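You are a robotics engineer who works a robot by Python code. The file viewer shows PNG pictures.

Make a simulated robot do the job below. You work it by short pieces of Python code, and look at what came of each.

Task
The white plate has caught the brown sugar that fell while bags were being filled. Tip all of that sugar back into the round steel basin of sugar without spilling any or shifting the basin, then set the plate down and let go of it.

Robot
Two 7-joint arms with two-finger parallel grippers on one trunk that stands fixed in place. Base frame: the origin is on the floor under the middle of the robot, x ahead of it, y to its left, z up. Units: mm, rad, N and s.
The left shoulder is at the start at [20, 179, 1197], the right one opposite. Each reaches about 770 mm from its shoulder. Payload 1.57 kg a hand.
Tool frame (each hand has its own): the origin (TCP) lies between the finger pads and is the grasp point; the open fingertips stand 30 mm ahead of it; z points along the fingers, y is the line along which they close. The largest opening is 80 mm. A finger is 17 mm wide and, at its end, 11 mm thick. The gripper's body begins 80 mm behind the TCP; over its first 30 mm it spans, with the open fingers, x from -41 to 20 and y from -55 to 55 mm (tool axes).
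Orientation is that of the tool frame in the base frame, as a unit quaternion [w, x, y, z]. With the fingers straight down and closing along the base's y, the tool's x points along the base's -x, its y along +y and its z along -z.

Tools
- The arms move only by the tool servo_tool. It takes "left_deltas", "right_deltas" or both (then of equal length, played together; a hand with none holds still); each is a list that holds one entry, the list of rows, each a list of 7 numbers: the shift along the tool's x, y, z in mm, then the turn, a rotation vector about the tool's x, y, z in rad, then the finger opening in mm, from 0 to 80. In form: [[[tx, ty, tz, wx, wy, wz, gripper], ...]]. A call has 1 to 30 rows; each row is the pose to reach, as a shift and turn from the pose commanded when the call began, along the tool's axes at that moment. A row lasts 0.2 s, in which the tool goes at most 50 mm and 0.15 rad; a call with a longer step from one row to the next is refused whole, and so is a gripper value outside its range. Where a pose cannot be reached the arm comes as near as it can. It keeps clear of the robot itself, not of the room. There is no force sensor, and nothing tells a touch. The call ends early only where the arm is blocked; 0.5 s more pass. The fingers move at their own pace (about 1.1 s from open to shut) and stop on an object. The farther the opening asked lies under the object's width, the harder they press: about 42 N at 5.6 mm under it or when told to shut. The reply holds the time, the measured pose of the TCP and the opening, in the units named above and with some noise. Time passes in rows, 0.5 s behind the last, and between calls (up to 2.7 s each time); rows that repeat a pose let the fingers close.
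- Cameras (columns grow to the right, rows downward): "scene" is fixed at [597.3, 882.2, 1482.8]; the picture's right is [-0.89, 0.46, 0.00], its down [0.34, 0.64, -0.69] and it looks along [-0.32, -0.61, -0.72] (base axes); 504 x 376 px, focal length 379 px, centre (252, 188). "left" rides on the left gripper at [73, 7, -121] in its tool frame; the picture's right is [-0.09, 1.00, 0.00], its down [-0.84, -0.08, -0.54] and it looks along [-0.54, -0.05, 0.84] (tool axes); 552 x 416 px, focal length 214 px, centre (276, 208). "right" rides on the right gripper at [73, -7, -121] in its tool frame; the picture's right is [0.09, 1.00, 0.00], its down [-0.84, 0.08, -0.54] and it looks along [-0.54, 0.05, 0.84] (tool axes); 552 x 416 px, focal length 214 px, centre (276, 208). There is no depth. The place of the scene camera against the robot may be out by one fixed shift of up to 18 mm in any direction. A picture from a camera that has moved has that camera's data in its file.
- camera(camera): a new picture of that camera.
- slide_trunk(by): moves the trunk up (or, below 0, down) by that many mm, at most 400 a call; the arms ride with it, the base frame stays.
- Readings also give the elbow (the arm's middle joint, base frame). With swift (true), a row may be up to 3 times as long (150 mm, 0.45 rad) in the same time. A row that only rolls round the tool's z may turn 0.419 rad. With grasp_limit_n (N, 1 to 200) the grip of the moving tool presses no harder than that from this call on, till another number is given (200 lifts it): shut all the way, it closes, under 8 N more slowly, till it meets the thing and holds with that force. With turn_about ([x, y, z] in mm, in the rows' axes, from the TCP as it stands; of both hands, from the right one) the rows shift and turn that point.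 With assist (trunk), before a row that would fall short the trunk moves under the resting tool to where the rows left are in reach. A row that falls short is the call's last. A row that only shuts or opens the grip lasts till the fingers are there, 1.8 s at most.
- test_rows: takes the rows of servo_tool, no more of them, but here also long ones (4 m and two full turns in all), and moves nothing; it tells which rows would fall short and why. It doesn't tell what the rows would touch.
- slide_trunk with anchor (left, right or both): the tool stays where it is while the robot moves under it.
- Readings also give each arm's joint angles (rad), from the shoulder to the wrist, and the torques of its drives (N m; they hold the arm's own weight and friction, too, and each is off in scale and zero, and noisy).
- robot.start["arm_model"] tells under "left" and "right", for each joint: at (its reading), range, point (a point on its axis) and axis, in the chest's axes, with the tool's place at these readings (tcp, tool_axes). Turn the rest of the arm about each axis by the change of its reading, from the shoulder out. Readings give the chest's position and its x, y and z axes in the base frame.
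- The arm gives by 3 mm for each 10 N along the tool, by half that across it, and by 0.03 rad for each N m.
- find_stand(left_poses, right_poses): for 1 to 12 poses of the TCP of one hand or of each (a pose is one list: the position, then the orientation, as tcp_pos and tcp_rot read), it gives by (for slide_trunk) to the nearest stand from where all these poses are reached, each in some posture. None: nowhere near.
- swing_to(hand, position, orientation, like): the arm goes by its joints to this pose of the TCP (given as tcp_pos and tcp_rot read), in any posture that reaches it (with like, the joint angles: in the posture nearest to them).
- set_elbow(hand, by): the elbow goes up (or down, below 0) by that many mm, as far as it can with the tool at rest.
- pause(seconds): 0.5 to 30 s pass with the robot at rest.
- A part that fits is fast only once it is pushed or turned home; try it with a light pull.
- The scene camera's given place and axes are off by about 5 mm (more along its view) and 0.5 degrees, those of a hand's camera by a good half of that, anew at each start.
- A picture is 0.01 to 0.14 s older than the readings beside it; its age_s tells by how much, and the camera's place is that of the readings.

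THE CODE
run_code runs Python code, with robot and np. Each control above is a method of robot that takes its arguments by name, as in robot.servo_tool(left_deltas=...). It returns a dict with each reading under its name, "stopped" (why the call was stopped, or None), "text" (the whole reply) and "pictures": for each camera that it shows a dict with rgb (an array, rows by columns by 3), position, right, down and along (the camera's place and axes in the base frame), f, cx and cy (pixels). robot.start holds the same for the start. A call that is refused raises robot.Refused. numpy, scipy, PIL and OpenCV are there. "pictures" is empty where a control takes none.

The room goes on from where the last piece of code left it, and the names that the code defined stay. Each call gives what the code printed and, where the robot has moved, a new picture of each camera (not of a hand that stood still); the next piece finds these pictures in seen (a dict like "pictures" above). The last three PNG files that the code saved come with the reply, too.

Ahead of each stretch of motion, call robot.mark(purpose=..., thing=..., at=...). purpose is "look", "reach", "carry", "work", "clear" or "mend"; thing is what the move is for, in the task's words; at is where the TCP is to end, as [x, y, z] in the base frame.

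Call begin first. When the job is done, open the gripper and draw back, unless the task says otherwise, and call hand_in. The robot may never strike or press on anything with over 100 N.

Request:
begin()

```text
The code runs in /workdir/runs/start0.
time_s: 0.0
left_tcp_pos: [345.3, 458.9, 1135.3]
left_tcp_rot: [-0.001, 0.0, 1.0, 0.0]
left_finger_gap: 79.8
left_joint angles: [-0.264, 1.974, 0.347, 1.47, 1.953, -1.667, 0.04]
left_joint torques: [6.09, 8.91, 4.6, -1.54, -0.16, 0.22, -0.23]
left_elbow: [77.2, 442.2, 1310.1]
right_tcp_pos: [395.5, 69.0, 1117.2]
right_tcp_rot: [0.0, 0.0, 1.0, 0.0]
right_finger_gap: 80.1
right_joint angles: [1.646, 0.052, -1.208, 1.379, -1.564, 1.944, -1.799]
right_joint torques: [12.66, 0.43, 5.52, 0.41, 0.07, 0.03, 0.02]
right_elbow: [306.8, -168.4, 1230.5]
trunk travel left (down, up): [-250.0, 320.0]
chest position: [-0.0, 1.3, 1197.6]
chest axes: [[1.0, 0.0, 0.0], [0.0, 1.0, 0.0], [0.0, 0.0, 1.0]]
at 0 s; pictures: scene, right, left
```

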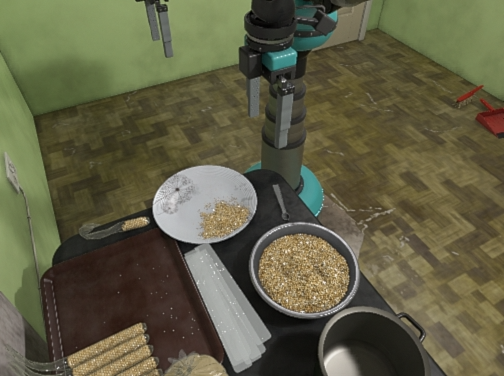

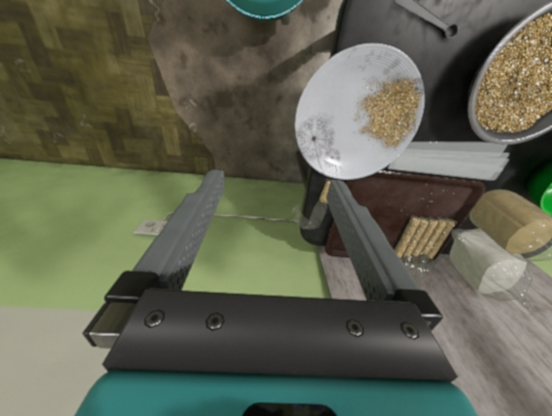

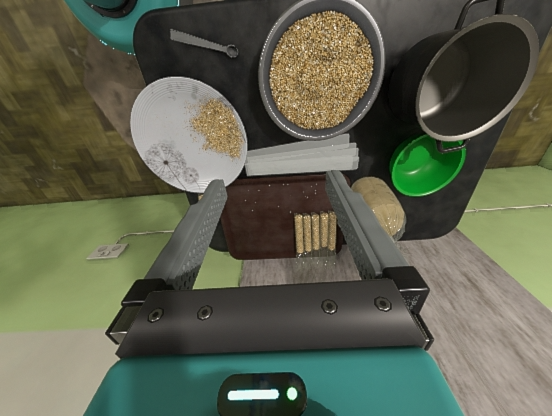

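```python
from PIL import Image
import json
print(robot.start.keys())
P=robot.start['pictures']
for k,v in P.items():
    print(k,{a:(b if a!='rgb' else b.shape) for a,b in v.items()})
    Image.fromarray(v['rgb']).resize((v['rgb'].shape[1]*3,v['rgb'].shape[0]*3),Image.LANCZOS).save(f's_{k}.png')
print(robot.start['arm_model'])
print(robot.start['text'])
```

```text
dict_keys(['stopped', 'text', 'time_s', 'left_tcp_pos', 'left_tcp_rot', 'left_finger_gap', 'left_joint angles', 'left_joint torques', 'left_elbow', 'right_tcp_pos', 'right_tcp_rot', 'right_finger_gap', 'right_joint angles', 'right_joint torques', 'right_elbow', 'trunk travel left (down, up)', 'chest position', 'chest axes', 'pictures', 'arm_model'])
scene {'position': array([ 597.3,  882.2, 1482.8]), 'right': array([-0.8857,  0.4642,  0.    ]), 'down': array([ 0.3358,  0.6406, -0.6905]), 'along': array([-0.3206, -0.6116, -0.7233]), 'f': 379.2, 'cx': 252.0, 'cy': 188.0, 'age_s': 0.12, 'rgb': (376, 504, 3)}
right {'position': array([ 322.4,   62.9, 1238.6]), 'right': array([-9.340e-02,  9.956e-01,  1.000e-04]), 'down': array([0.8368, 0.0785, 0.5419]), 'along': array([ 0.5395,  0.0507, -0.8405]), 'f': 214.1, 'cx': 276.0, 'cy': 208.0, 'age_s': 0.021, 'rgb': (416, 552, 3)}
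left {'position': array([ 272.7,  465.9, 1256.2]), 'right': array([9.180e-02, 9.958e-01, 4.000e-04]), 'down': array([ 0.8373, -0.0775,  0.5413]), 'along': array([ 0.5391, -0.0493, -0.8409]), 'f': 214.1, 'cx': 276.0, 'cy': 208.0, 'age_s': 0.035, 'rgb': (416, 552, 3)}
{'left': {'at': [-0.26267, 1.97362, 0.34732, 1.46957, 1.95233, -1.66696, 0.04014], 'range': [[-1.15192, 2.96706], [-0.40143, 2.56563], [-2.56563, 2.56563], [0.03491, 2.51327], [-2.86234, 2.86234], [-2.00713, 2.00713], [-3.00197, 3.00197]], 'point': [[20.0, 113.2, 0.0], [20.0, 179.2, 0.0], [28.9, 259.6, 33.1], [77.7, 443.3, 111.9], [163.3, 466.2, 130.7], [345.0, 458.9, 148.3], [345.0, 458.9, 93.3]], 'axis': [[0.0, -1.0, 0.0], [0.9657, 0.0, -0.2597], [-0.1018, -0.9199, -0.3786], [0.1041, 0.3687, -0.9237], [-0.9946, 0.0399, -0.0962], [-0.04, -0.9992, -0.0002], [-0.0001, -0.0002, 1.0]], 'slides': [False, False, False, False, False, False, False], 'tcp': [345.1, 458.9, -61.7], 'tool_axes': [[-1.0, -0.0002, -0.0001], [-0.0002, 1.0, 0.0002], [0.0001, 0.0002, -1.0]]}, 'right': {'at': [1.64654, 0.05271, -1.20847, 1.37951, -1.56399, 1.9443, -1.79961], 'range': [[-1.15192, 2.96706], [-0.40143, 2.56563], [-2.56563, 2.56563], [0.03491, 2.51327], [-2.86234, 2.86234], [-2.00713, 2.00713], [-3.00197, 3.00197]], 'point': [[20.0, -113.2, 0.0], [20.0, -179.2, 0.0], [107.0, -183.8, 6.6], [310.6, -168.1, 32.1], [356.3, -96.6, 63.7], [394.9, 69.1, 130.4], [394.9, 69.2, 75.4]], 'axis': [[0.0, -1.0, 0.0], [0.0757, 0.0, -0.9971], [0.9957, -0.0526, 0.0756], [-0.0894, -0.3539, 0.931], [0.2112, 0.9067, 0.365], [-0.9739, 0.2268, 0.0], [0.0, 0.0001, -1.0]], 'slides': [False, False, False, False, False, False, False], 'tcp': [394.9, 69.2, -79.6], 'tool_axes': [[-1.0, 0.0, 0.0], [0.0, 1.0, 0.0001], [0.0, 0.0001, -1.0]]}}
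time_s: 0.0
left_tcp_pos: [345.3, 458.9, 1135.3]
left_tcp_rot: [-0.001, 0.0, 1.0, 0.0]
left_finger_gap: 79.8
left_joint angles: [-0.264, 1.974, 0.347, 1.47, 1.953, -1.667, 0.04]
left_joint torques: [6.09, 8.91, 4.6, -1.54, -0.16, 0.22, -0.23]
left_elbow: [77.2, 442.2, 1310.1]
right_tcp_pos: [395.5, 69.0, 1117.2]
right_tcp_rot: [0.0, 0.0, 1.0, 0.0]
right_finger_gap: 80.1
right_joint angles: [1.646, 0.052, -1.208, 1.379, -1.564, 1.944, -1.799]
right_joint torques: [12.66, 0.43, 5.52, 0.41, 0.07, 0.03, 0.02]
right_elbow: [306.8, -168.4, 1230.5]
trunk travel left (down, up): [-250.0, 320.0]
chest position: [-0.0, 1.3, 1197.6]
chest axes: [[1.0, 0.0, 0.0], [0.0, 1.0, 0.0], [0.0, 0.0, 1.0]]
at 0 s; pictures: s_scene.png, s_right.png, s_left.png
```

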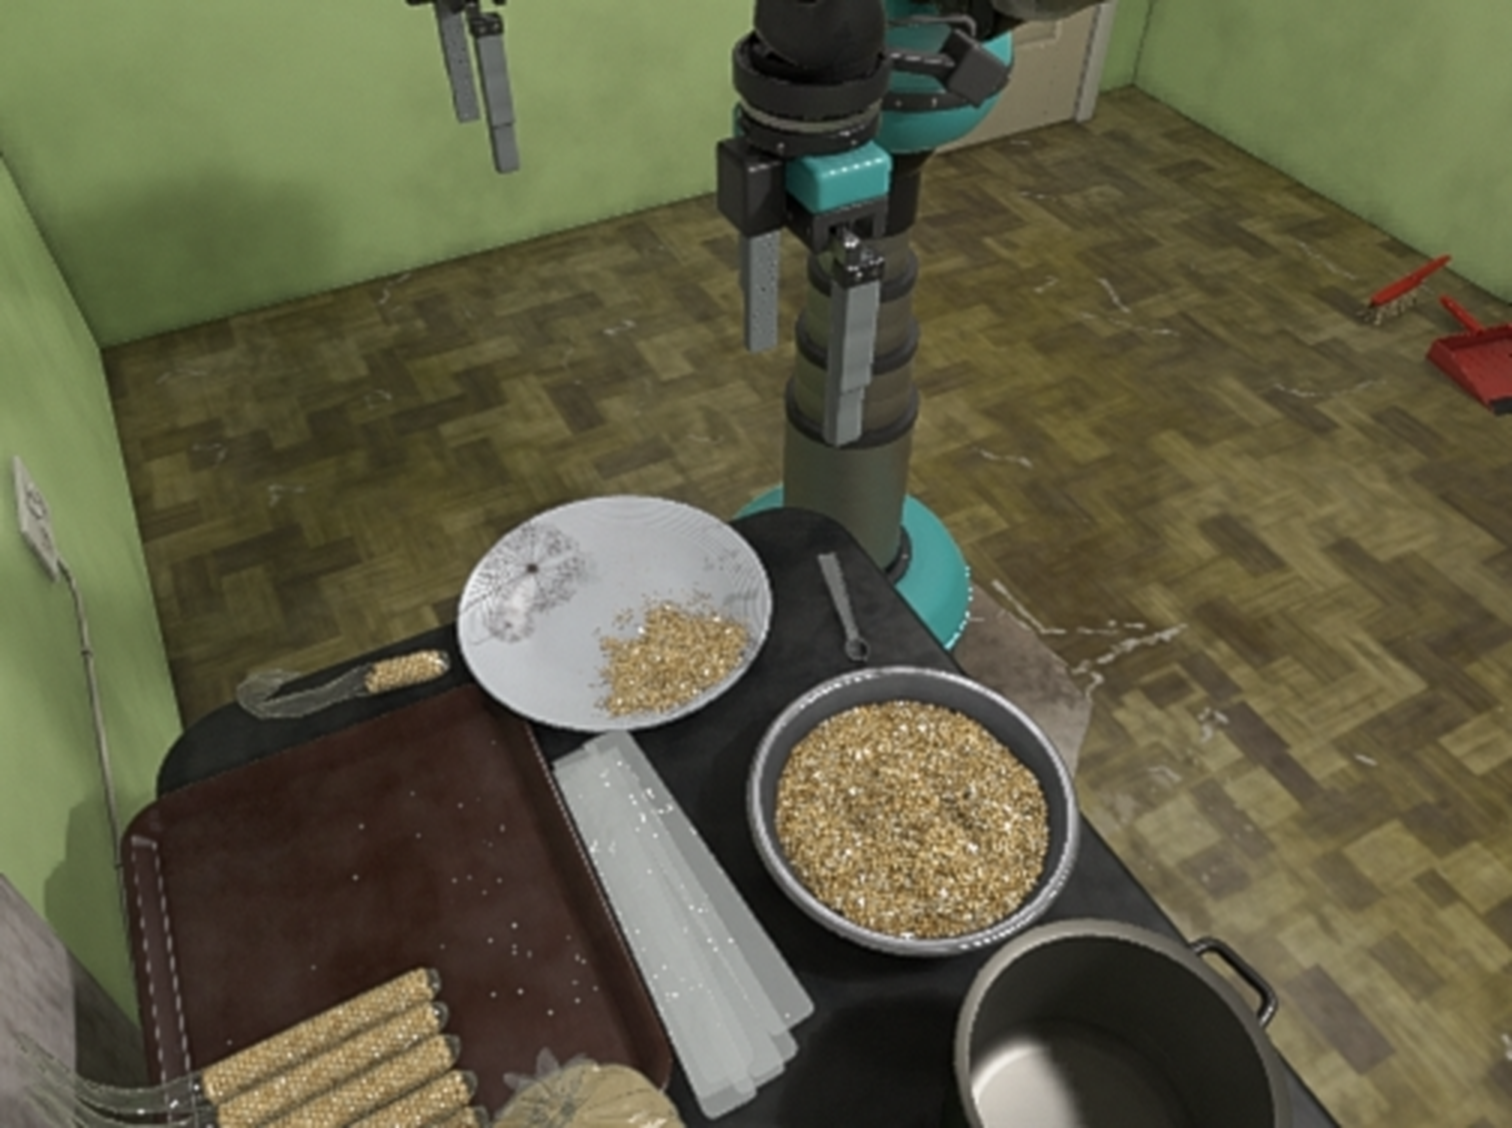

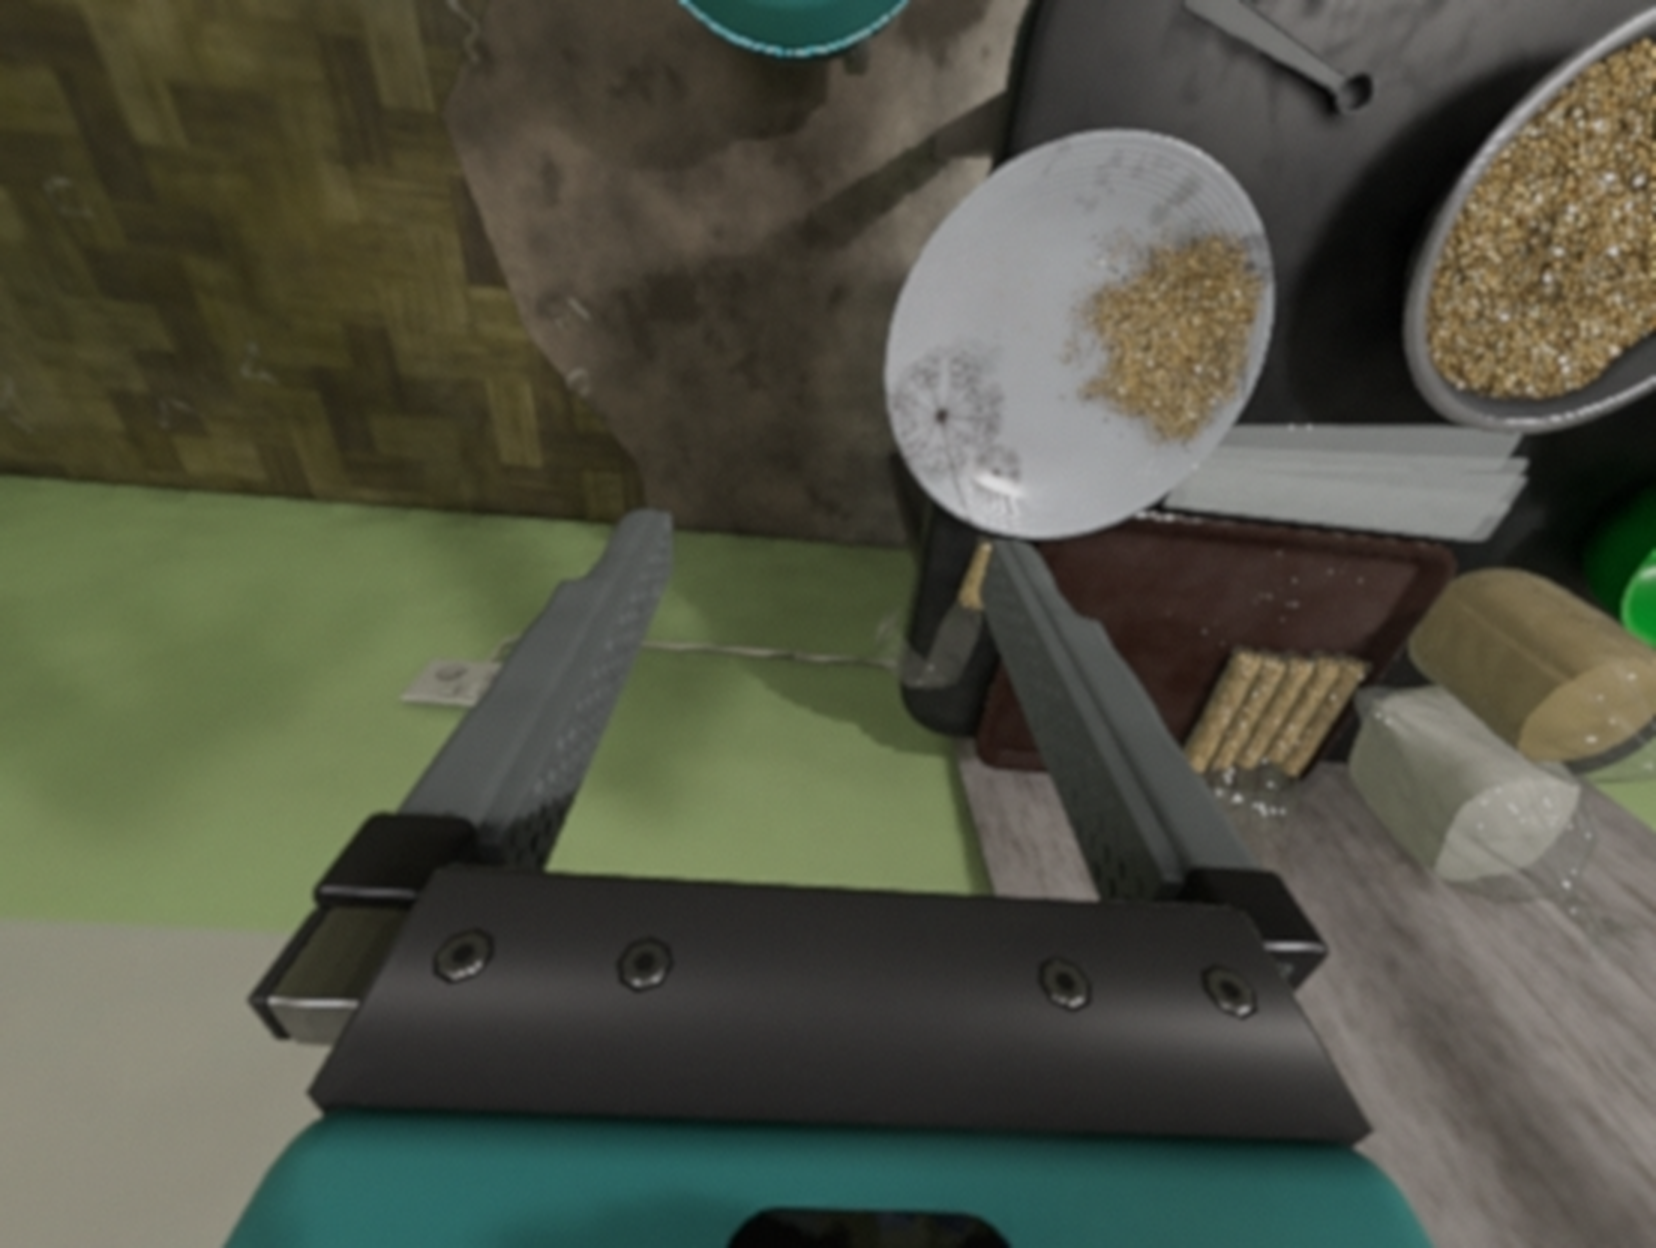

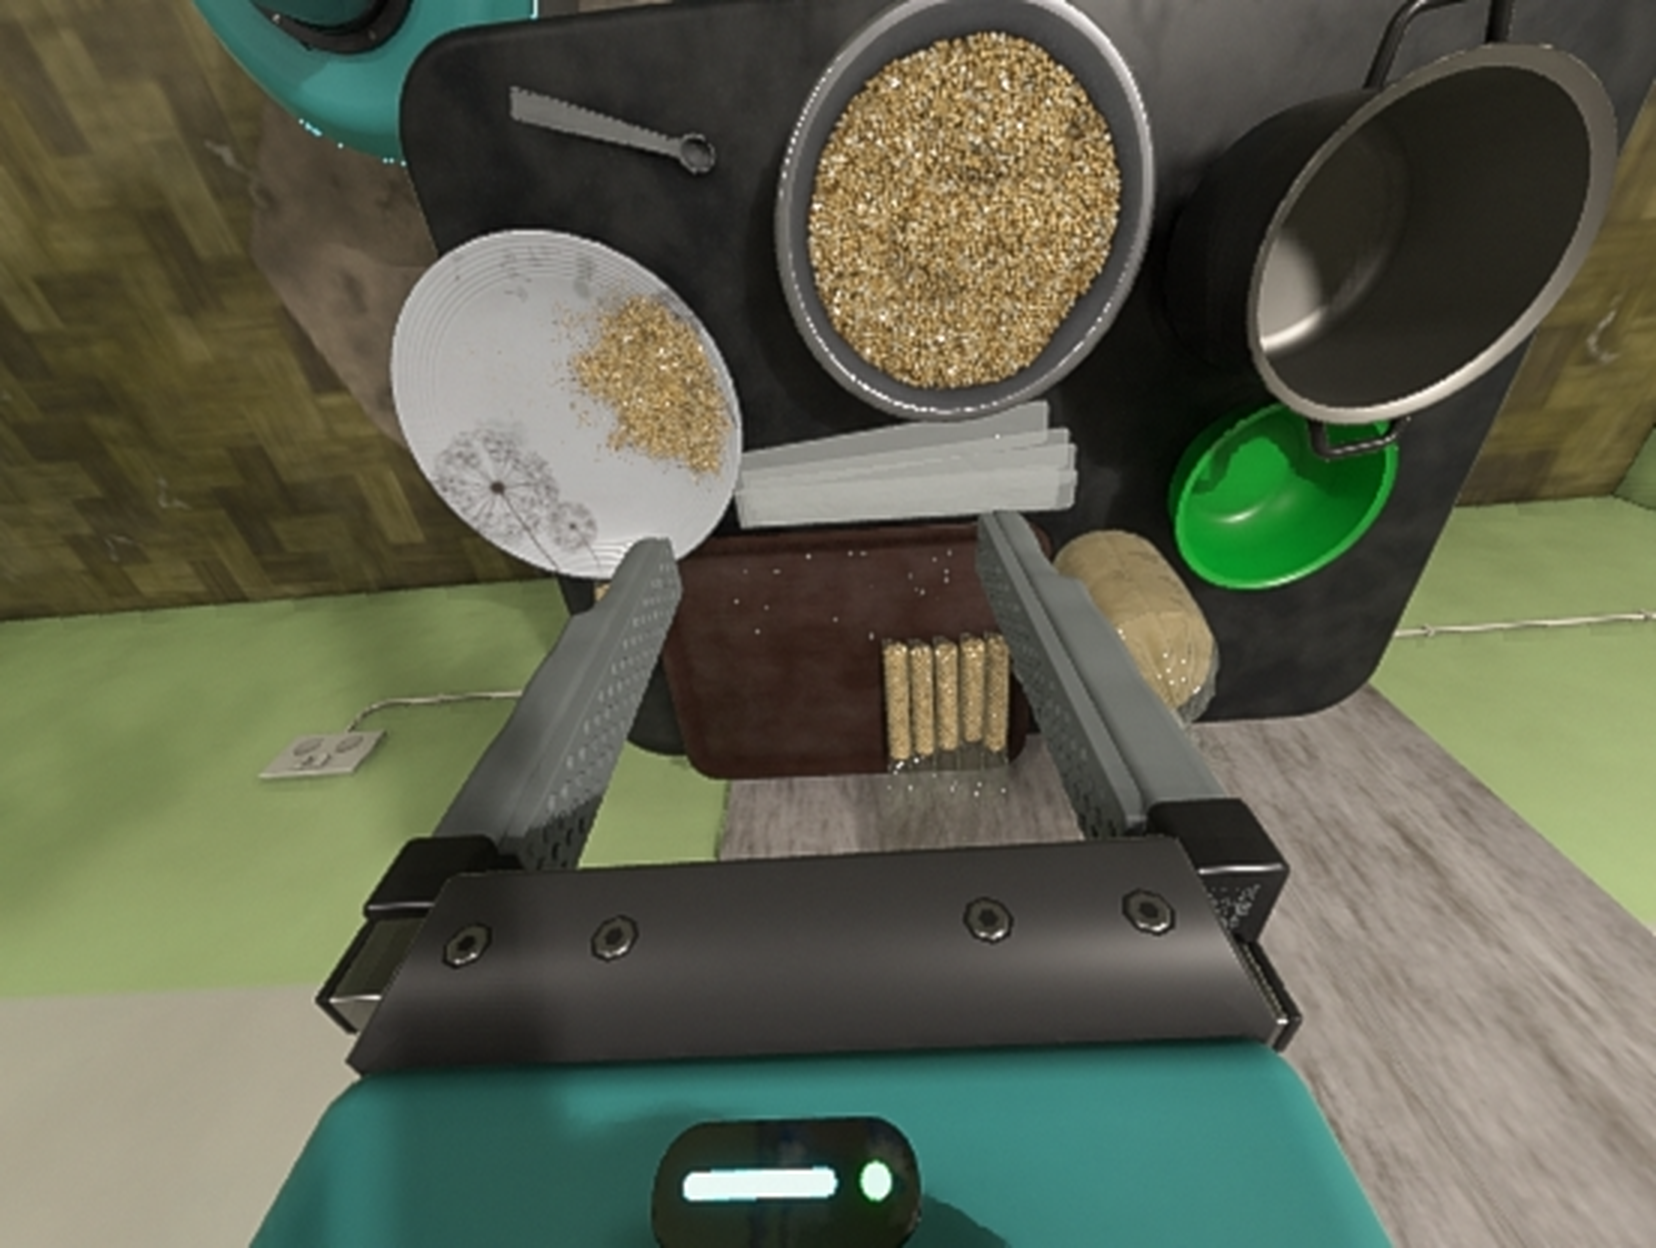

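```python
import cv2
from scipy.optimize import least_squares
from scipy.spatial.transform import Rotation as Rot
def avg(cam,n=6):
    L=[robot.camera(camera=cam)['pictures'][cam] for i in range(n)]
    p=dict(L[0]); p['rgb']=np.mean([l['rgb'].astype(float) for l in L],0).round().astype(np.uint8)
    for k in ['position','right','down','along']:
        p[k]=np.mean([l[k] for l in L],0)
    return p
A={c:avg(c) for c in ['scene','left','right']}
for k,v in A.items(): print(k,{a:b for a,b in v.items() if a!='rgb'})
def ray(p,u,v):
    d=p['along']+p['right']*(u-p['cx'])/p['f']+p['down']*(v-p['cy'])/p['f']
    return d/np.linalg.norm(d)
def proj(p,X):
    d=np.asarray(X,float)-p['position']
    z=d@p['along']
    return np.stack([p['cx']+p['f']*(d@p['right'])/z,p['cy']+p['f']*(d@p['down'])/z],-1)
def onz(p,u,v,z):
    d=ray(p,u,v); return p['position']+d*(z-p['position'][2])/d[2]
def tri(obs):
    M=np.zeros((3,3));b=np.zeros(3)
    for p,u,v in obs:
        d=ray(p,u,v);Q=np.eye(3)-np.outer(d,d);M+=Q;b+=Q@p['position']
    X=np.linalg.solve(M,b)
    return X,[np.round(proj(p,X)-[u,v],1) for p,u,v in obs]
def crop(p,box,s,name,pts=None,grid=True):
    x0,y0,x1,y1=box
    im=cv2.resize(p['rgb'][y0:y1,x0:x1],None,fx=s,fy=s,interpolation=cv2.INTER_CUBIC)
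    if grid:
        for x in range((x0//10+1)*10,x1,10):
            X=int((x-x0+.5)*s); cv2.line(im,(X,0),(X,8),(255,255,0),1)
            if x%20==0: cv2.putText(im,str(x),(X-12,20),0,.4,(255,255,0),1)
        for y in range((y0//10+1)*10,y1,10):
            Y=int((y-y0+.5)*s); cv2.line(im,(0,Y),(8,Y),(255,255,0),1)
            if y%20==0: cv2.putText(im,str(y),(10,Y+4),0,.4,(255,255,0),1)
    if pts is not None:
        for col,pp in pts:
            for u,v in pp: cv2.circle(im,(int((u-x0+.5)*s),int((v-y0+.5)*s)),1,col,-1)
    Image.fromarray(im).save(name)
crop(A['scene'],(130,140,380,330),6,'a.png')
crop(A['left'],(110,0,400,210),5,'b.png')
crop(A['right'],(270,0,552,210),5,'c.png')
```

```text
scene {'position': array([ 597.3,  882.2, 1482.8]), 'right': array([-0.8857,  0.4642,  0.    ]), 'down': array([ 0.3358,  0.6406, -0.6905]), 'along': array([-0.3206, -0.6116, -0.7233]), 'f': 379.2, 'cx': 252.0, 'cy': 188.0, 'age_s': 0.12}
left {'position': array([ 272.7,  465.9, 1256.2]), 'right': array([9.180e-02, 9.958e-01, 4.000e-04]), 'down': array([ 0.8373, -0.0775,  0.5413]), 'along': array([ 0.5391, -0.0493, -0.8409]), 'f': 214.1, 'cx': 276.0, 'cy': 208.0, 'age_s': 0.035}
right {'position': array([ 322.4,   62.9, 1238.6]), 'right': array([-9.340e-02,  9.956e-01,  1.000e-04]), 'down': array([0.8368, 0.0785, 0.5419]), 'along': array([ 0.5395,  0.0507, -0.8405]), 'f': 214.1, 'cx': 276.0, 'cy': 208.0, 'age_s': 0.021}
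at 0 s; pictures: a.png, b.png, c.png
```

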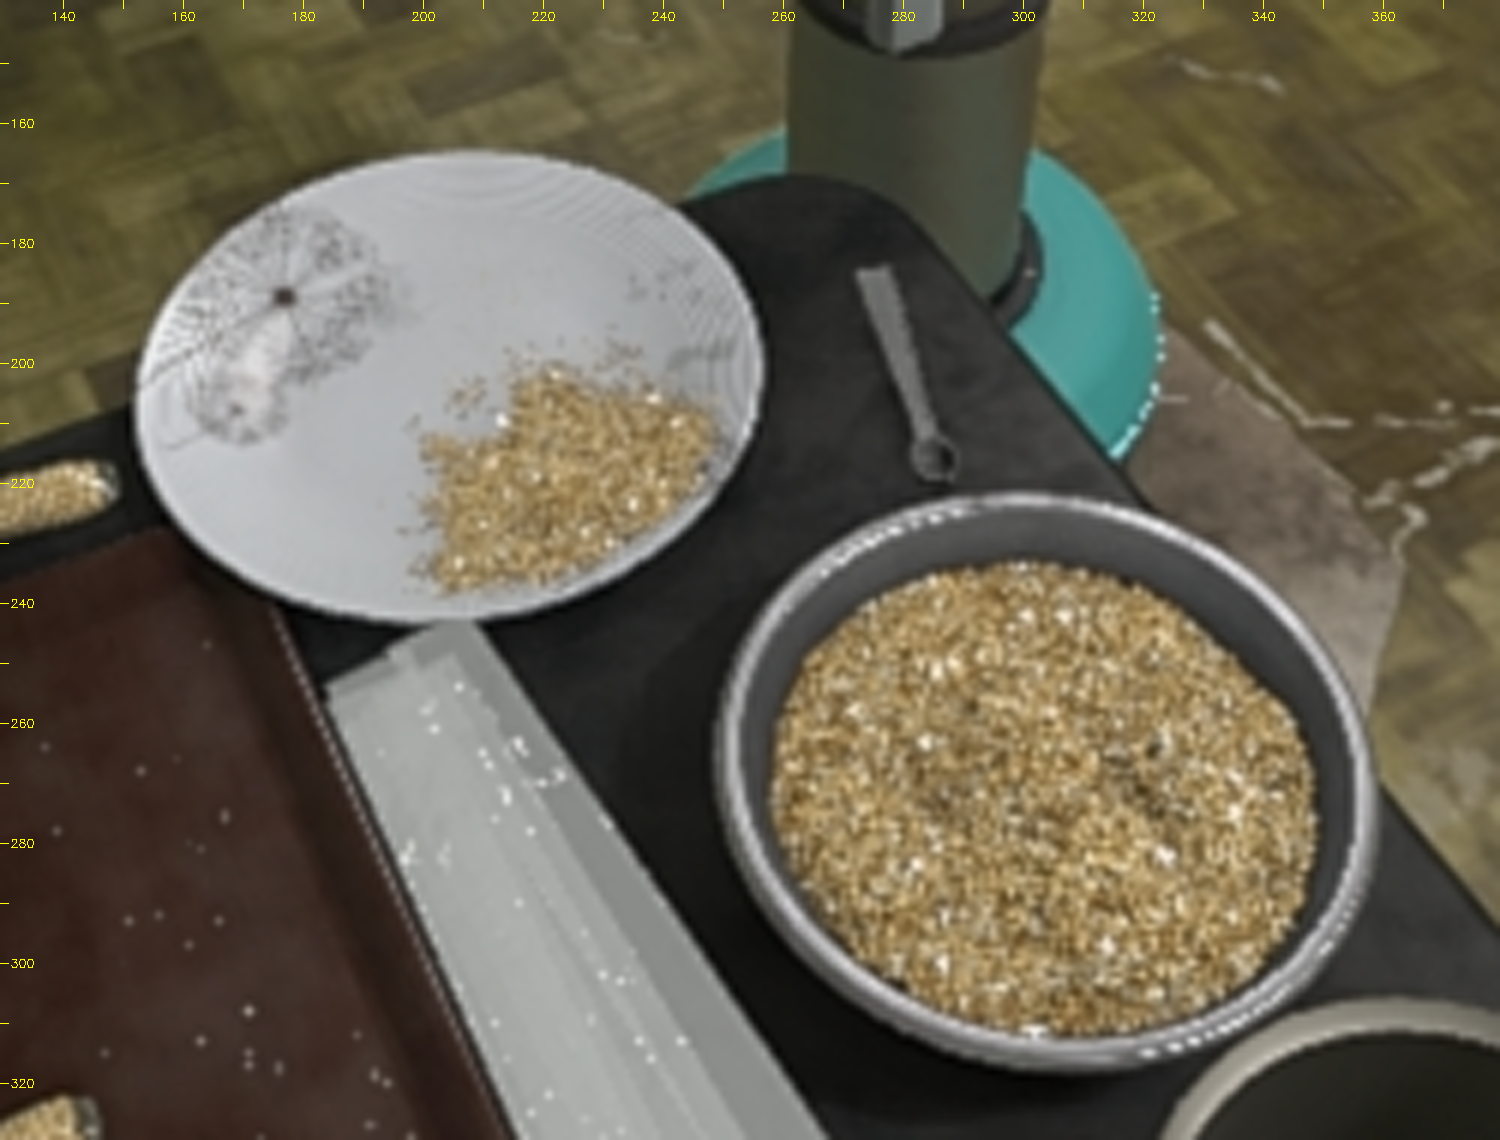

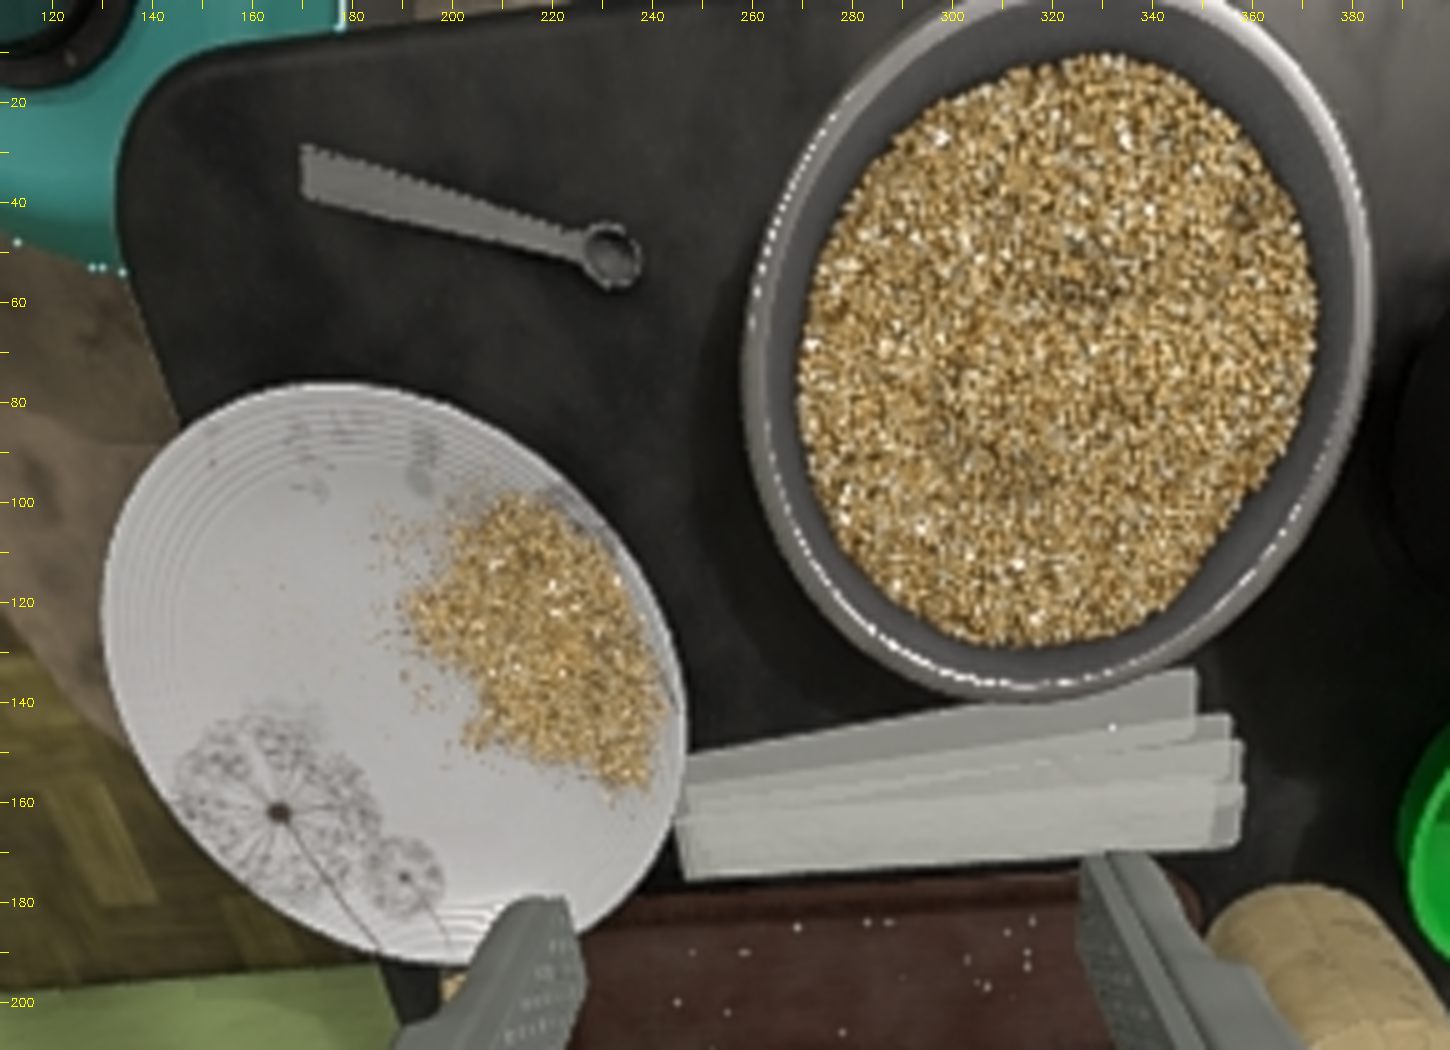

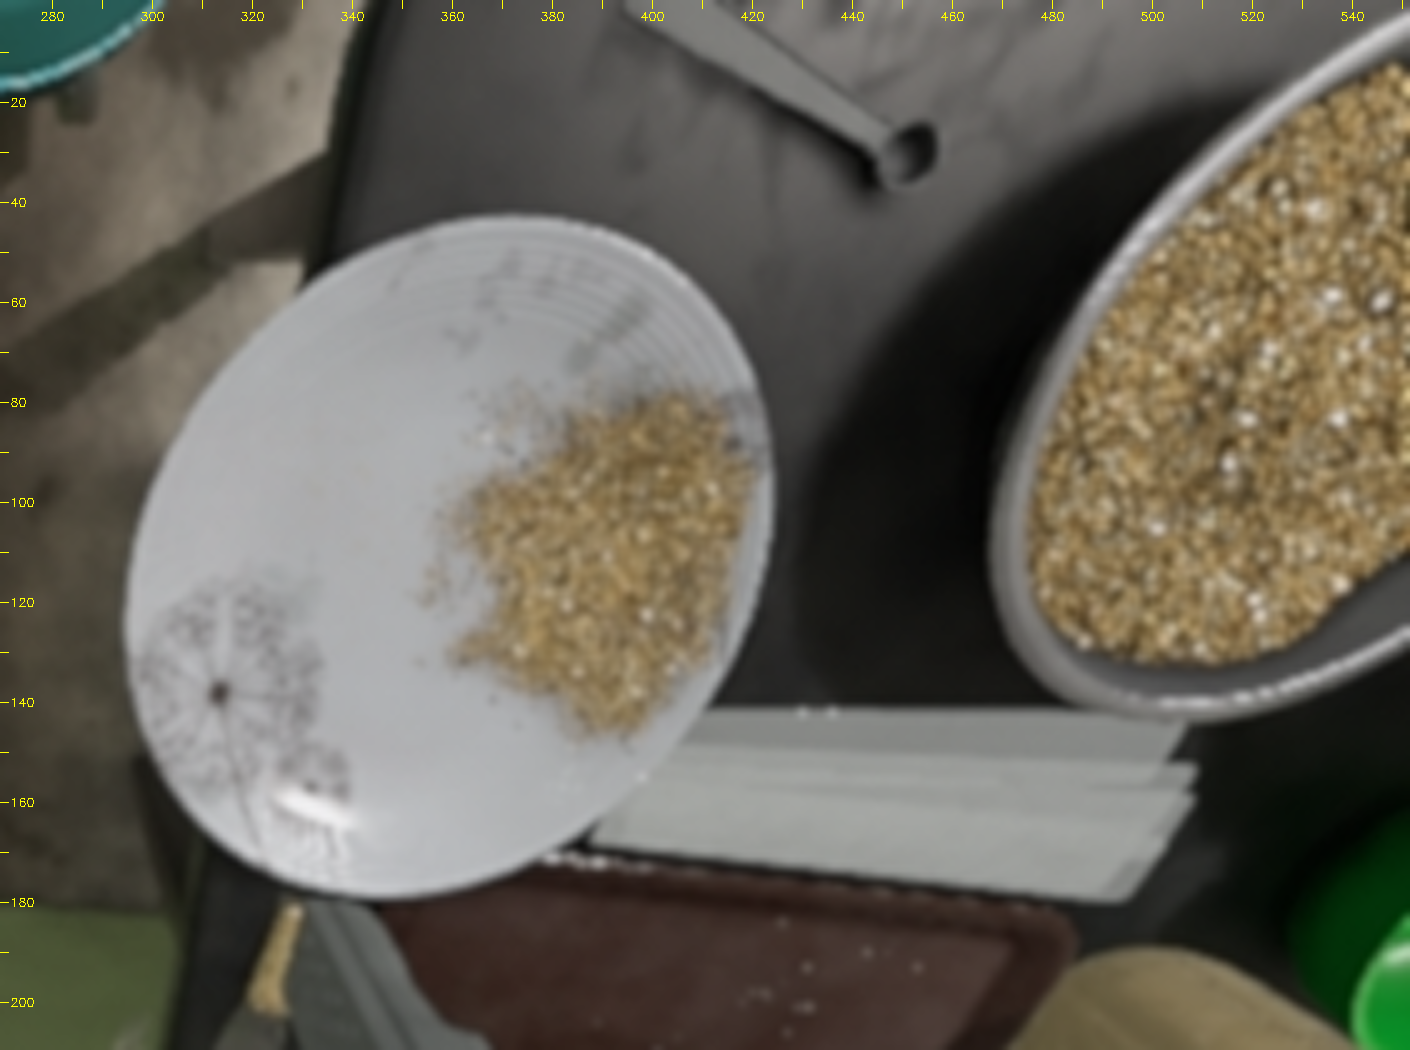

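```python
S,Lc,Rc=A['scene'],A['left'],A['right']
def cS(X,Y): return (130+X/6-.5,140+Y/6-.5)
def cL(X,Y): return (110+X/5-.5,Y/5-.5)
def cR(X,Y): return (270+X/5-.5,Y/5-.5)
feats={'dand':[(284,296),(279,812),(219,692)],'dand2':[(237,411),(404,877),(312,785)],'spoonbowl':[(934,458),(611,257),(906,156)],
 'spoon_end1':[(889,266),(303,146),None],'spoon_end2':[(857,272),(303,195),None],
 'bagc':[(327,692),(686,880),(590,843)],'bagfar':[None,(1196,670),None],'bagfar2':[None,(1230,715),(1196,765)],'bagfar3':[None,(1238,846),(1128,901)]}
for k,v in feats.items():
    obs=[(p,*c(*q)) for p,c,q in zip([S,Lc,Rc],[cS,cL,cR],v) if q is not None]
    if len(obs)>1: print(k,*tri(obs))
    if v[1] and v[2]: print('   LR',*tri(obs[-2:]))
def edgefit(p,c0,r0,sign=-1,w=5,n=120):
    g=cv2.cvtColor(p['rgb'],cv2.COLOR_RGB2GRAY).astype(np.float32)
    th=np.linspace(0,2*np.pi,n,endpoint=False)
    X=np.array(c0)+r0*np.c_[np.cos(th),np.sin(th),0*th]
    uv=proj(p,X); t=np.roll(uv,-1,0)-np.roll(uv,1,0); nn=np.c_[t[:,1],-t[:,0]]; nn/=np.linalg.norm(nn,axis=1)[:,None]
    cc=uv.mean(0); nn*=np.sign(((uv-cc)*nn).sum(1))[:,None]
    s=np.arange(-w,w+.01,.1); out=[]
    from scipy.ndimage import map_coordinates,gaussian_filter1d
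    for q,m in zip(uv,nn):
        pts=q+s[:,None]*m
        if pts.min()<1 or pts[:,0].max()>g.shape[1]-2 or pts[:,1].max()>g.shape[0]-2: continue
        pr=map_coordinates(g,[pts[:,1],pts[:,0]],order=3)
        d=sign*gaussian_filter1d(pr,4,order=1)
        i=d.argmax()
        if d[i]>1.0: out.append(pts[i])
    return np.array(out)
def circfit(obs,x0):
    def res(x):
        r=[]
        for p,uv in obs:
            X=np.array([onz(p,u,v,x[2]) for u,v in uv])
            r.append(np.linalg.norm(X[:,:2]-x[:2],axis=1)-x[3])
        return np.concatenate(r)
    o=least_squares(res,x0,loss='soft_l1',f_scale=.7)
    return o.x,np.median(abs(o.fun))
plS=[cS(*q) for q in [(135,400),(470,150),(766,370),(430,622),(250,205),(690,205),(660,535),(220,565)]]
plL=[cL(*q) for q in [(102,620),(330,382),(688,730),(470,965),(180,430),(560,480),(220,870),(650,880)]]
plR=[cR(*q) for q in [(123,620),(515,213),(775,490),(390,898),(300,290),(700,280),(690,725),(200,830)]]
x,e=circfit([(S,plS),(Lc,plL),(Rc,plR)],[450,220,820,110]);print(x,e)
E=[(p,edgefit(p,x[:3],x[3],w=4)) for p in (S,Lc,Rc)]
print('plate',circfit(E,x),circfit(E[1:],x),circfit(E[:2],x))
PL=circfit(E[1:],x)[0]
bS=[cS(*q) for q in [(715,770),(1010,490),(1378,800),(1060,1072),(820,555),(1260,570),(1300,985),(820,970)]]
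bL=[cL(*q) for q in [(742,370),(1030,703),(1375,290),(850,85),(1300,65),(1260,600),(820,610)]]
bR=[cR(*q) for q in [(990,540),(1190,722),(1400,15),(1120,245),(1400,645),(1050,690)]]
x,e=circfit([(S,bS),(Lc,bL),(Rc,bR)],[350,520,870,110]);print(x,e)
print('basin LR',circfit([(Lc,bL),(Rc,bR)],x))
```

```text
dand [446.18705793 161.62716844 732.79677902] [array([1.4, 1.2]), array([-1.4,  1.4]), array([ 0., -0.])]
   LR [446.54485135 162.65375202 725.87453866] [array([0.2, 0.5]), array([ 0. , -0.6])]
dand2 [487.08828439 215.05987997 731.4894895 ] [array([1.5, 0.9]), array([-0.9,  1.1]), array([-0.2,  0.3])]
   LR [486.90349948 216.45426157 727.13216844] [array([0.1, 0.3]), array([ 0. , -0.3])]
spoonbowl [233.49631996 377.72716285 732.173203  ] [array([1.3, 0.8]), array([-2. ,  0.7]), array([0.3, 1. ])]
   LR [231.61696436 380.70355401 725.30967804] [array([-0.1, -0.4]), array([-0.2,  0.5])]
spoon_end1 [192.02935752 270.42558573 733.42578667] [array([1.5, 0.3]), array([-0.8,  2.3])]
spoon_end2 [205.44999651 263.96023138 729.88827804] [array([1.4, 0.4]), array([-0.8,  2.1])]
bagc [504.07704195 364.21928034 726.98128355] [array([1. , 0.6]), array([-0.6,  0.9]), array([ 0. , -0.1])]
   LR [504.26727674 365.70350813 723.93551039] [array([0.1, 0.4]), array([ 0. , -0.5])]
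bagfar2 [439.58604768 647.98549643 723.14323647] [array([-0. , -0.4]), array([-0.1,  0.4])]
   LR [439.58604768 647.98549643 723.14323647] [array([-0. , -0.4]), array([-0.1,  0.4])]
bagfar3 [510.03358595 659.14905576 725.18671104] [array([0., 0.]), array([-0.,  0.])]
   LR [510.03358595 659.14905576 725.18671104] [array([0., 0.]), array([-0.,  0.])]
[399.32241087 245.86514899 750.18708374 136.03089235] 1.6614671176355102
plate (array([399.65596682, 246.51967865, 749.53130716, 135.13179882]), np.float64(1.272087980908296)) (array([399.56181474, 248.99165248, 742.23721139, 136.25913386]), np.float64(0.8739741202023765)) (array([400.33787242, 248.61023649, 751.90739681, 133.89561276]), np.float64(2.2467208406581847))
[292.59364894 544.28305602 782.23901829 118.08015778] 1.9228031306292053
basin LR (array([292.68633637, 549.19372806, 775.96906202, 118.67109862]), np.float64(0.4129539623254743))
at 0 s; pictures: none, as the robot has not moved
```

```python
def ortho(p,z,xr=(120,640),yr=(60,760),s=2,name=None):
    xs=np.arange(xr[0],xr[1],1/s); ys=np.arange(yr[0],yr[1],1/s)
    Y,X=np.meshgrid(ys,xs)
    uv=proj(p,np.stack([X,Y,np.full_like(X,z)],-1)).astype(np.float32)
    im=cv2.remap(p['rgb'],uv[...,0],uv[...,1],cv2.INTER_CUBIC)
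    for x in range((xr[0]//50+1)*50,xr[1],50):
        r=int((x-xr[0])*s); cv2.line(im,(0,r),(12,r),(255,255,0),1); cv2.putText(im,f'x{x}',(14,r+4),0,.45,(255,255,0),1)
        for y in range((yr[0]//50+1)*50,yr[1],50):
            cv2.drawMarker(im,(int((y-yr[0])*s),r),(0,255,255),cv2.MARKER_CROSS,5,1)
    for y in range((yr[0]//50+1)*50,yr[1],50):
        c=int((y-yr[0])*s); cv2.line(im,(c,0),(c,12),(255,255,0),1); cv2.putText(im,f'y{y}',(c-15,26),0,.45,(255,255,0),1)
    if name: Image.fromarray(im).save(name)
    return im
ortho(Lc,724,name='a.png');ortho(Rc,724,name='b.png');ortho(S,729,name='c.png')
def circfit3(obs,x0):
    def res(x):
        n=np.array([x[4],x[5],1.]);r=[]
        for p,uv in obs:
            D=np.array([ray(p,u,v) for u,v in uv]); t=((x[:3]-p['position'])@n)/(D@n)
            X=p['position']+D*t[:,None]
            r.append(np.linalg.norm(X-x[:3],axis=1)-x[3])
        return np.concatenate(r)
    o=least_squares(res,np.r_[x0[:4],0,0],loss='soft_l1',f_scale=.7)
    return o.x,np.median(abs(o.fun))
print(circfit3(E[1:],PL))
for p,uv in E:
    X=np.array([onz(p,u,v,PL[2]) for u,v in uv]); d=X[:,:2]-PL[:2]
    print(np.c_[np.degrees(np.arctan2(d[:,1],d[:,0])),np.linalg.norm(d,axis=1)].round(1)[::5].tolist())
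```

```text
(array([ 3.99725381e+02,  2.48268469e+02,  7.42113300e+02,  1.36427545e+02,
        5.12974962e-03, -2.07410749e-02]), np.float64(0.542304226380125))
[[-4.2, 135.9], [11.2, 133.4], [26.8, 130.9], [42.6, 128.5], [58.7, 127.4], [74.9, 125.7], [91.2, 126.1], [107.5, 126.3], [123.5, 127.6], [139.2, 129.1], [154.3, 131.3], [169.1, 133.5], [-176.3, 136.6], [-161.8, 139.0], [-147.4, 141.8], [-133.0, 144.8], [-118.9, 146.2], [-104.9, 147.4], [-91.0, 147.9], [-77.0, 147.0], [-62.9, 146.2], [-48.6, 143.8], [-34.1, 141.0], [-19.3, 138.6]]
[[-2.1, 132.1], [33.4, 133.8], [48.7, 134.3], [64.2, 134.0], [79.9, 134.4], [95.6, 135.3], [111.3, 135.3], [126.9, 135.6], [142.5, 135.6], [158.0, 136.1], [173.6, 135.9], [-171.1, 136.2], [-156.1, 135.9], [-141.7, 135.9], [-127.6, 135.7], [-113.4, 136.1], [-99.1, 135.7], [-84.6, 135.5], [-70.0, 135.0], [-55.3, 134.3], [-40.5, 133.9], [-25.8, 134.1], [-11.0, 132.9]]
[[-0.2, 138.2], [14.7, 138.0], [29.7, 138.4], [44.6, 138.5], [74.7, 137.0], [89.6, 137.8], [104.7, 137.1], [119.8, 136.8], [134.8, 136.9], [149.9, 136.7], [165.0, 136.9], [-180.0, 136.5], [-164.9, 136.7], [-149.8, 137.1], [-134.8, 135.8], [-119.7, 136.5], [-104.6, 137.3], [-89.6, 137.3], [-74.6, 137.3], [-59.7, 137.5], [-44.8, 138.4], [-29.9, 138.7], [-15.0, 138.7]]
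at 0 s; pictures: a.png, b.png, c.png
```

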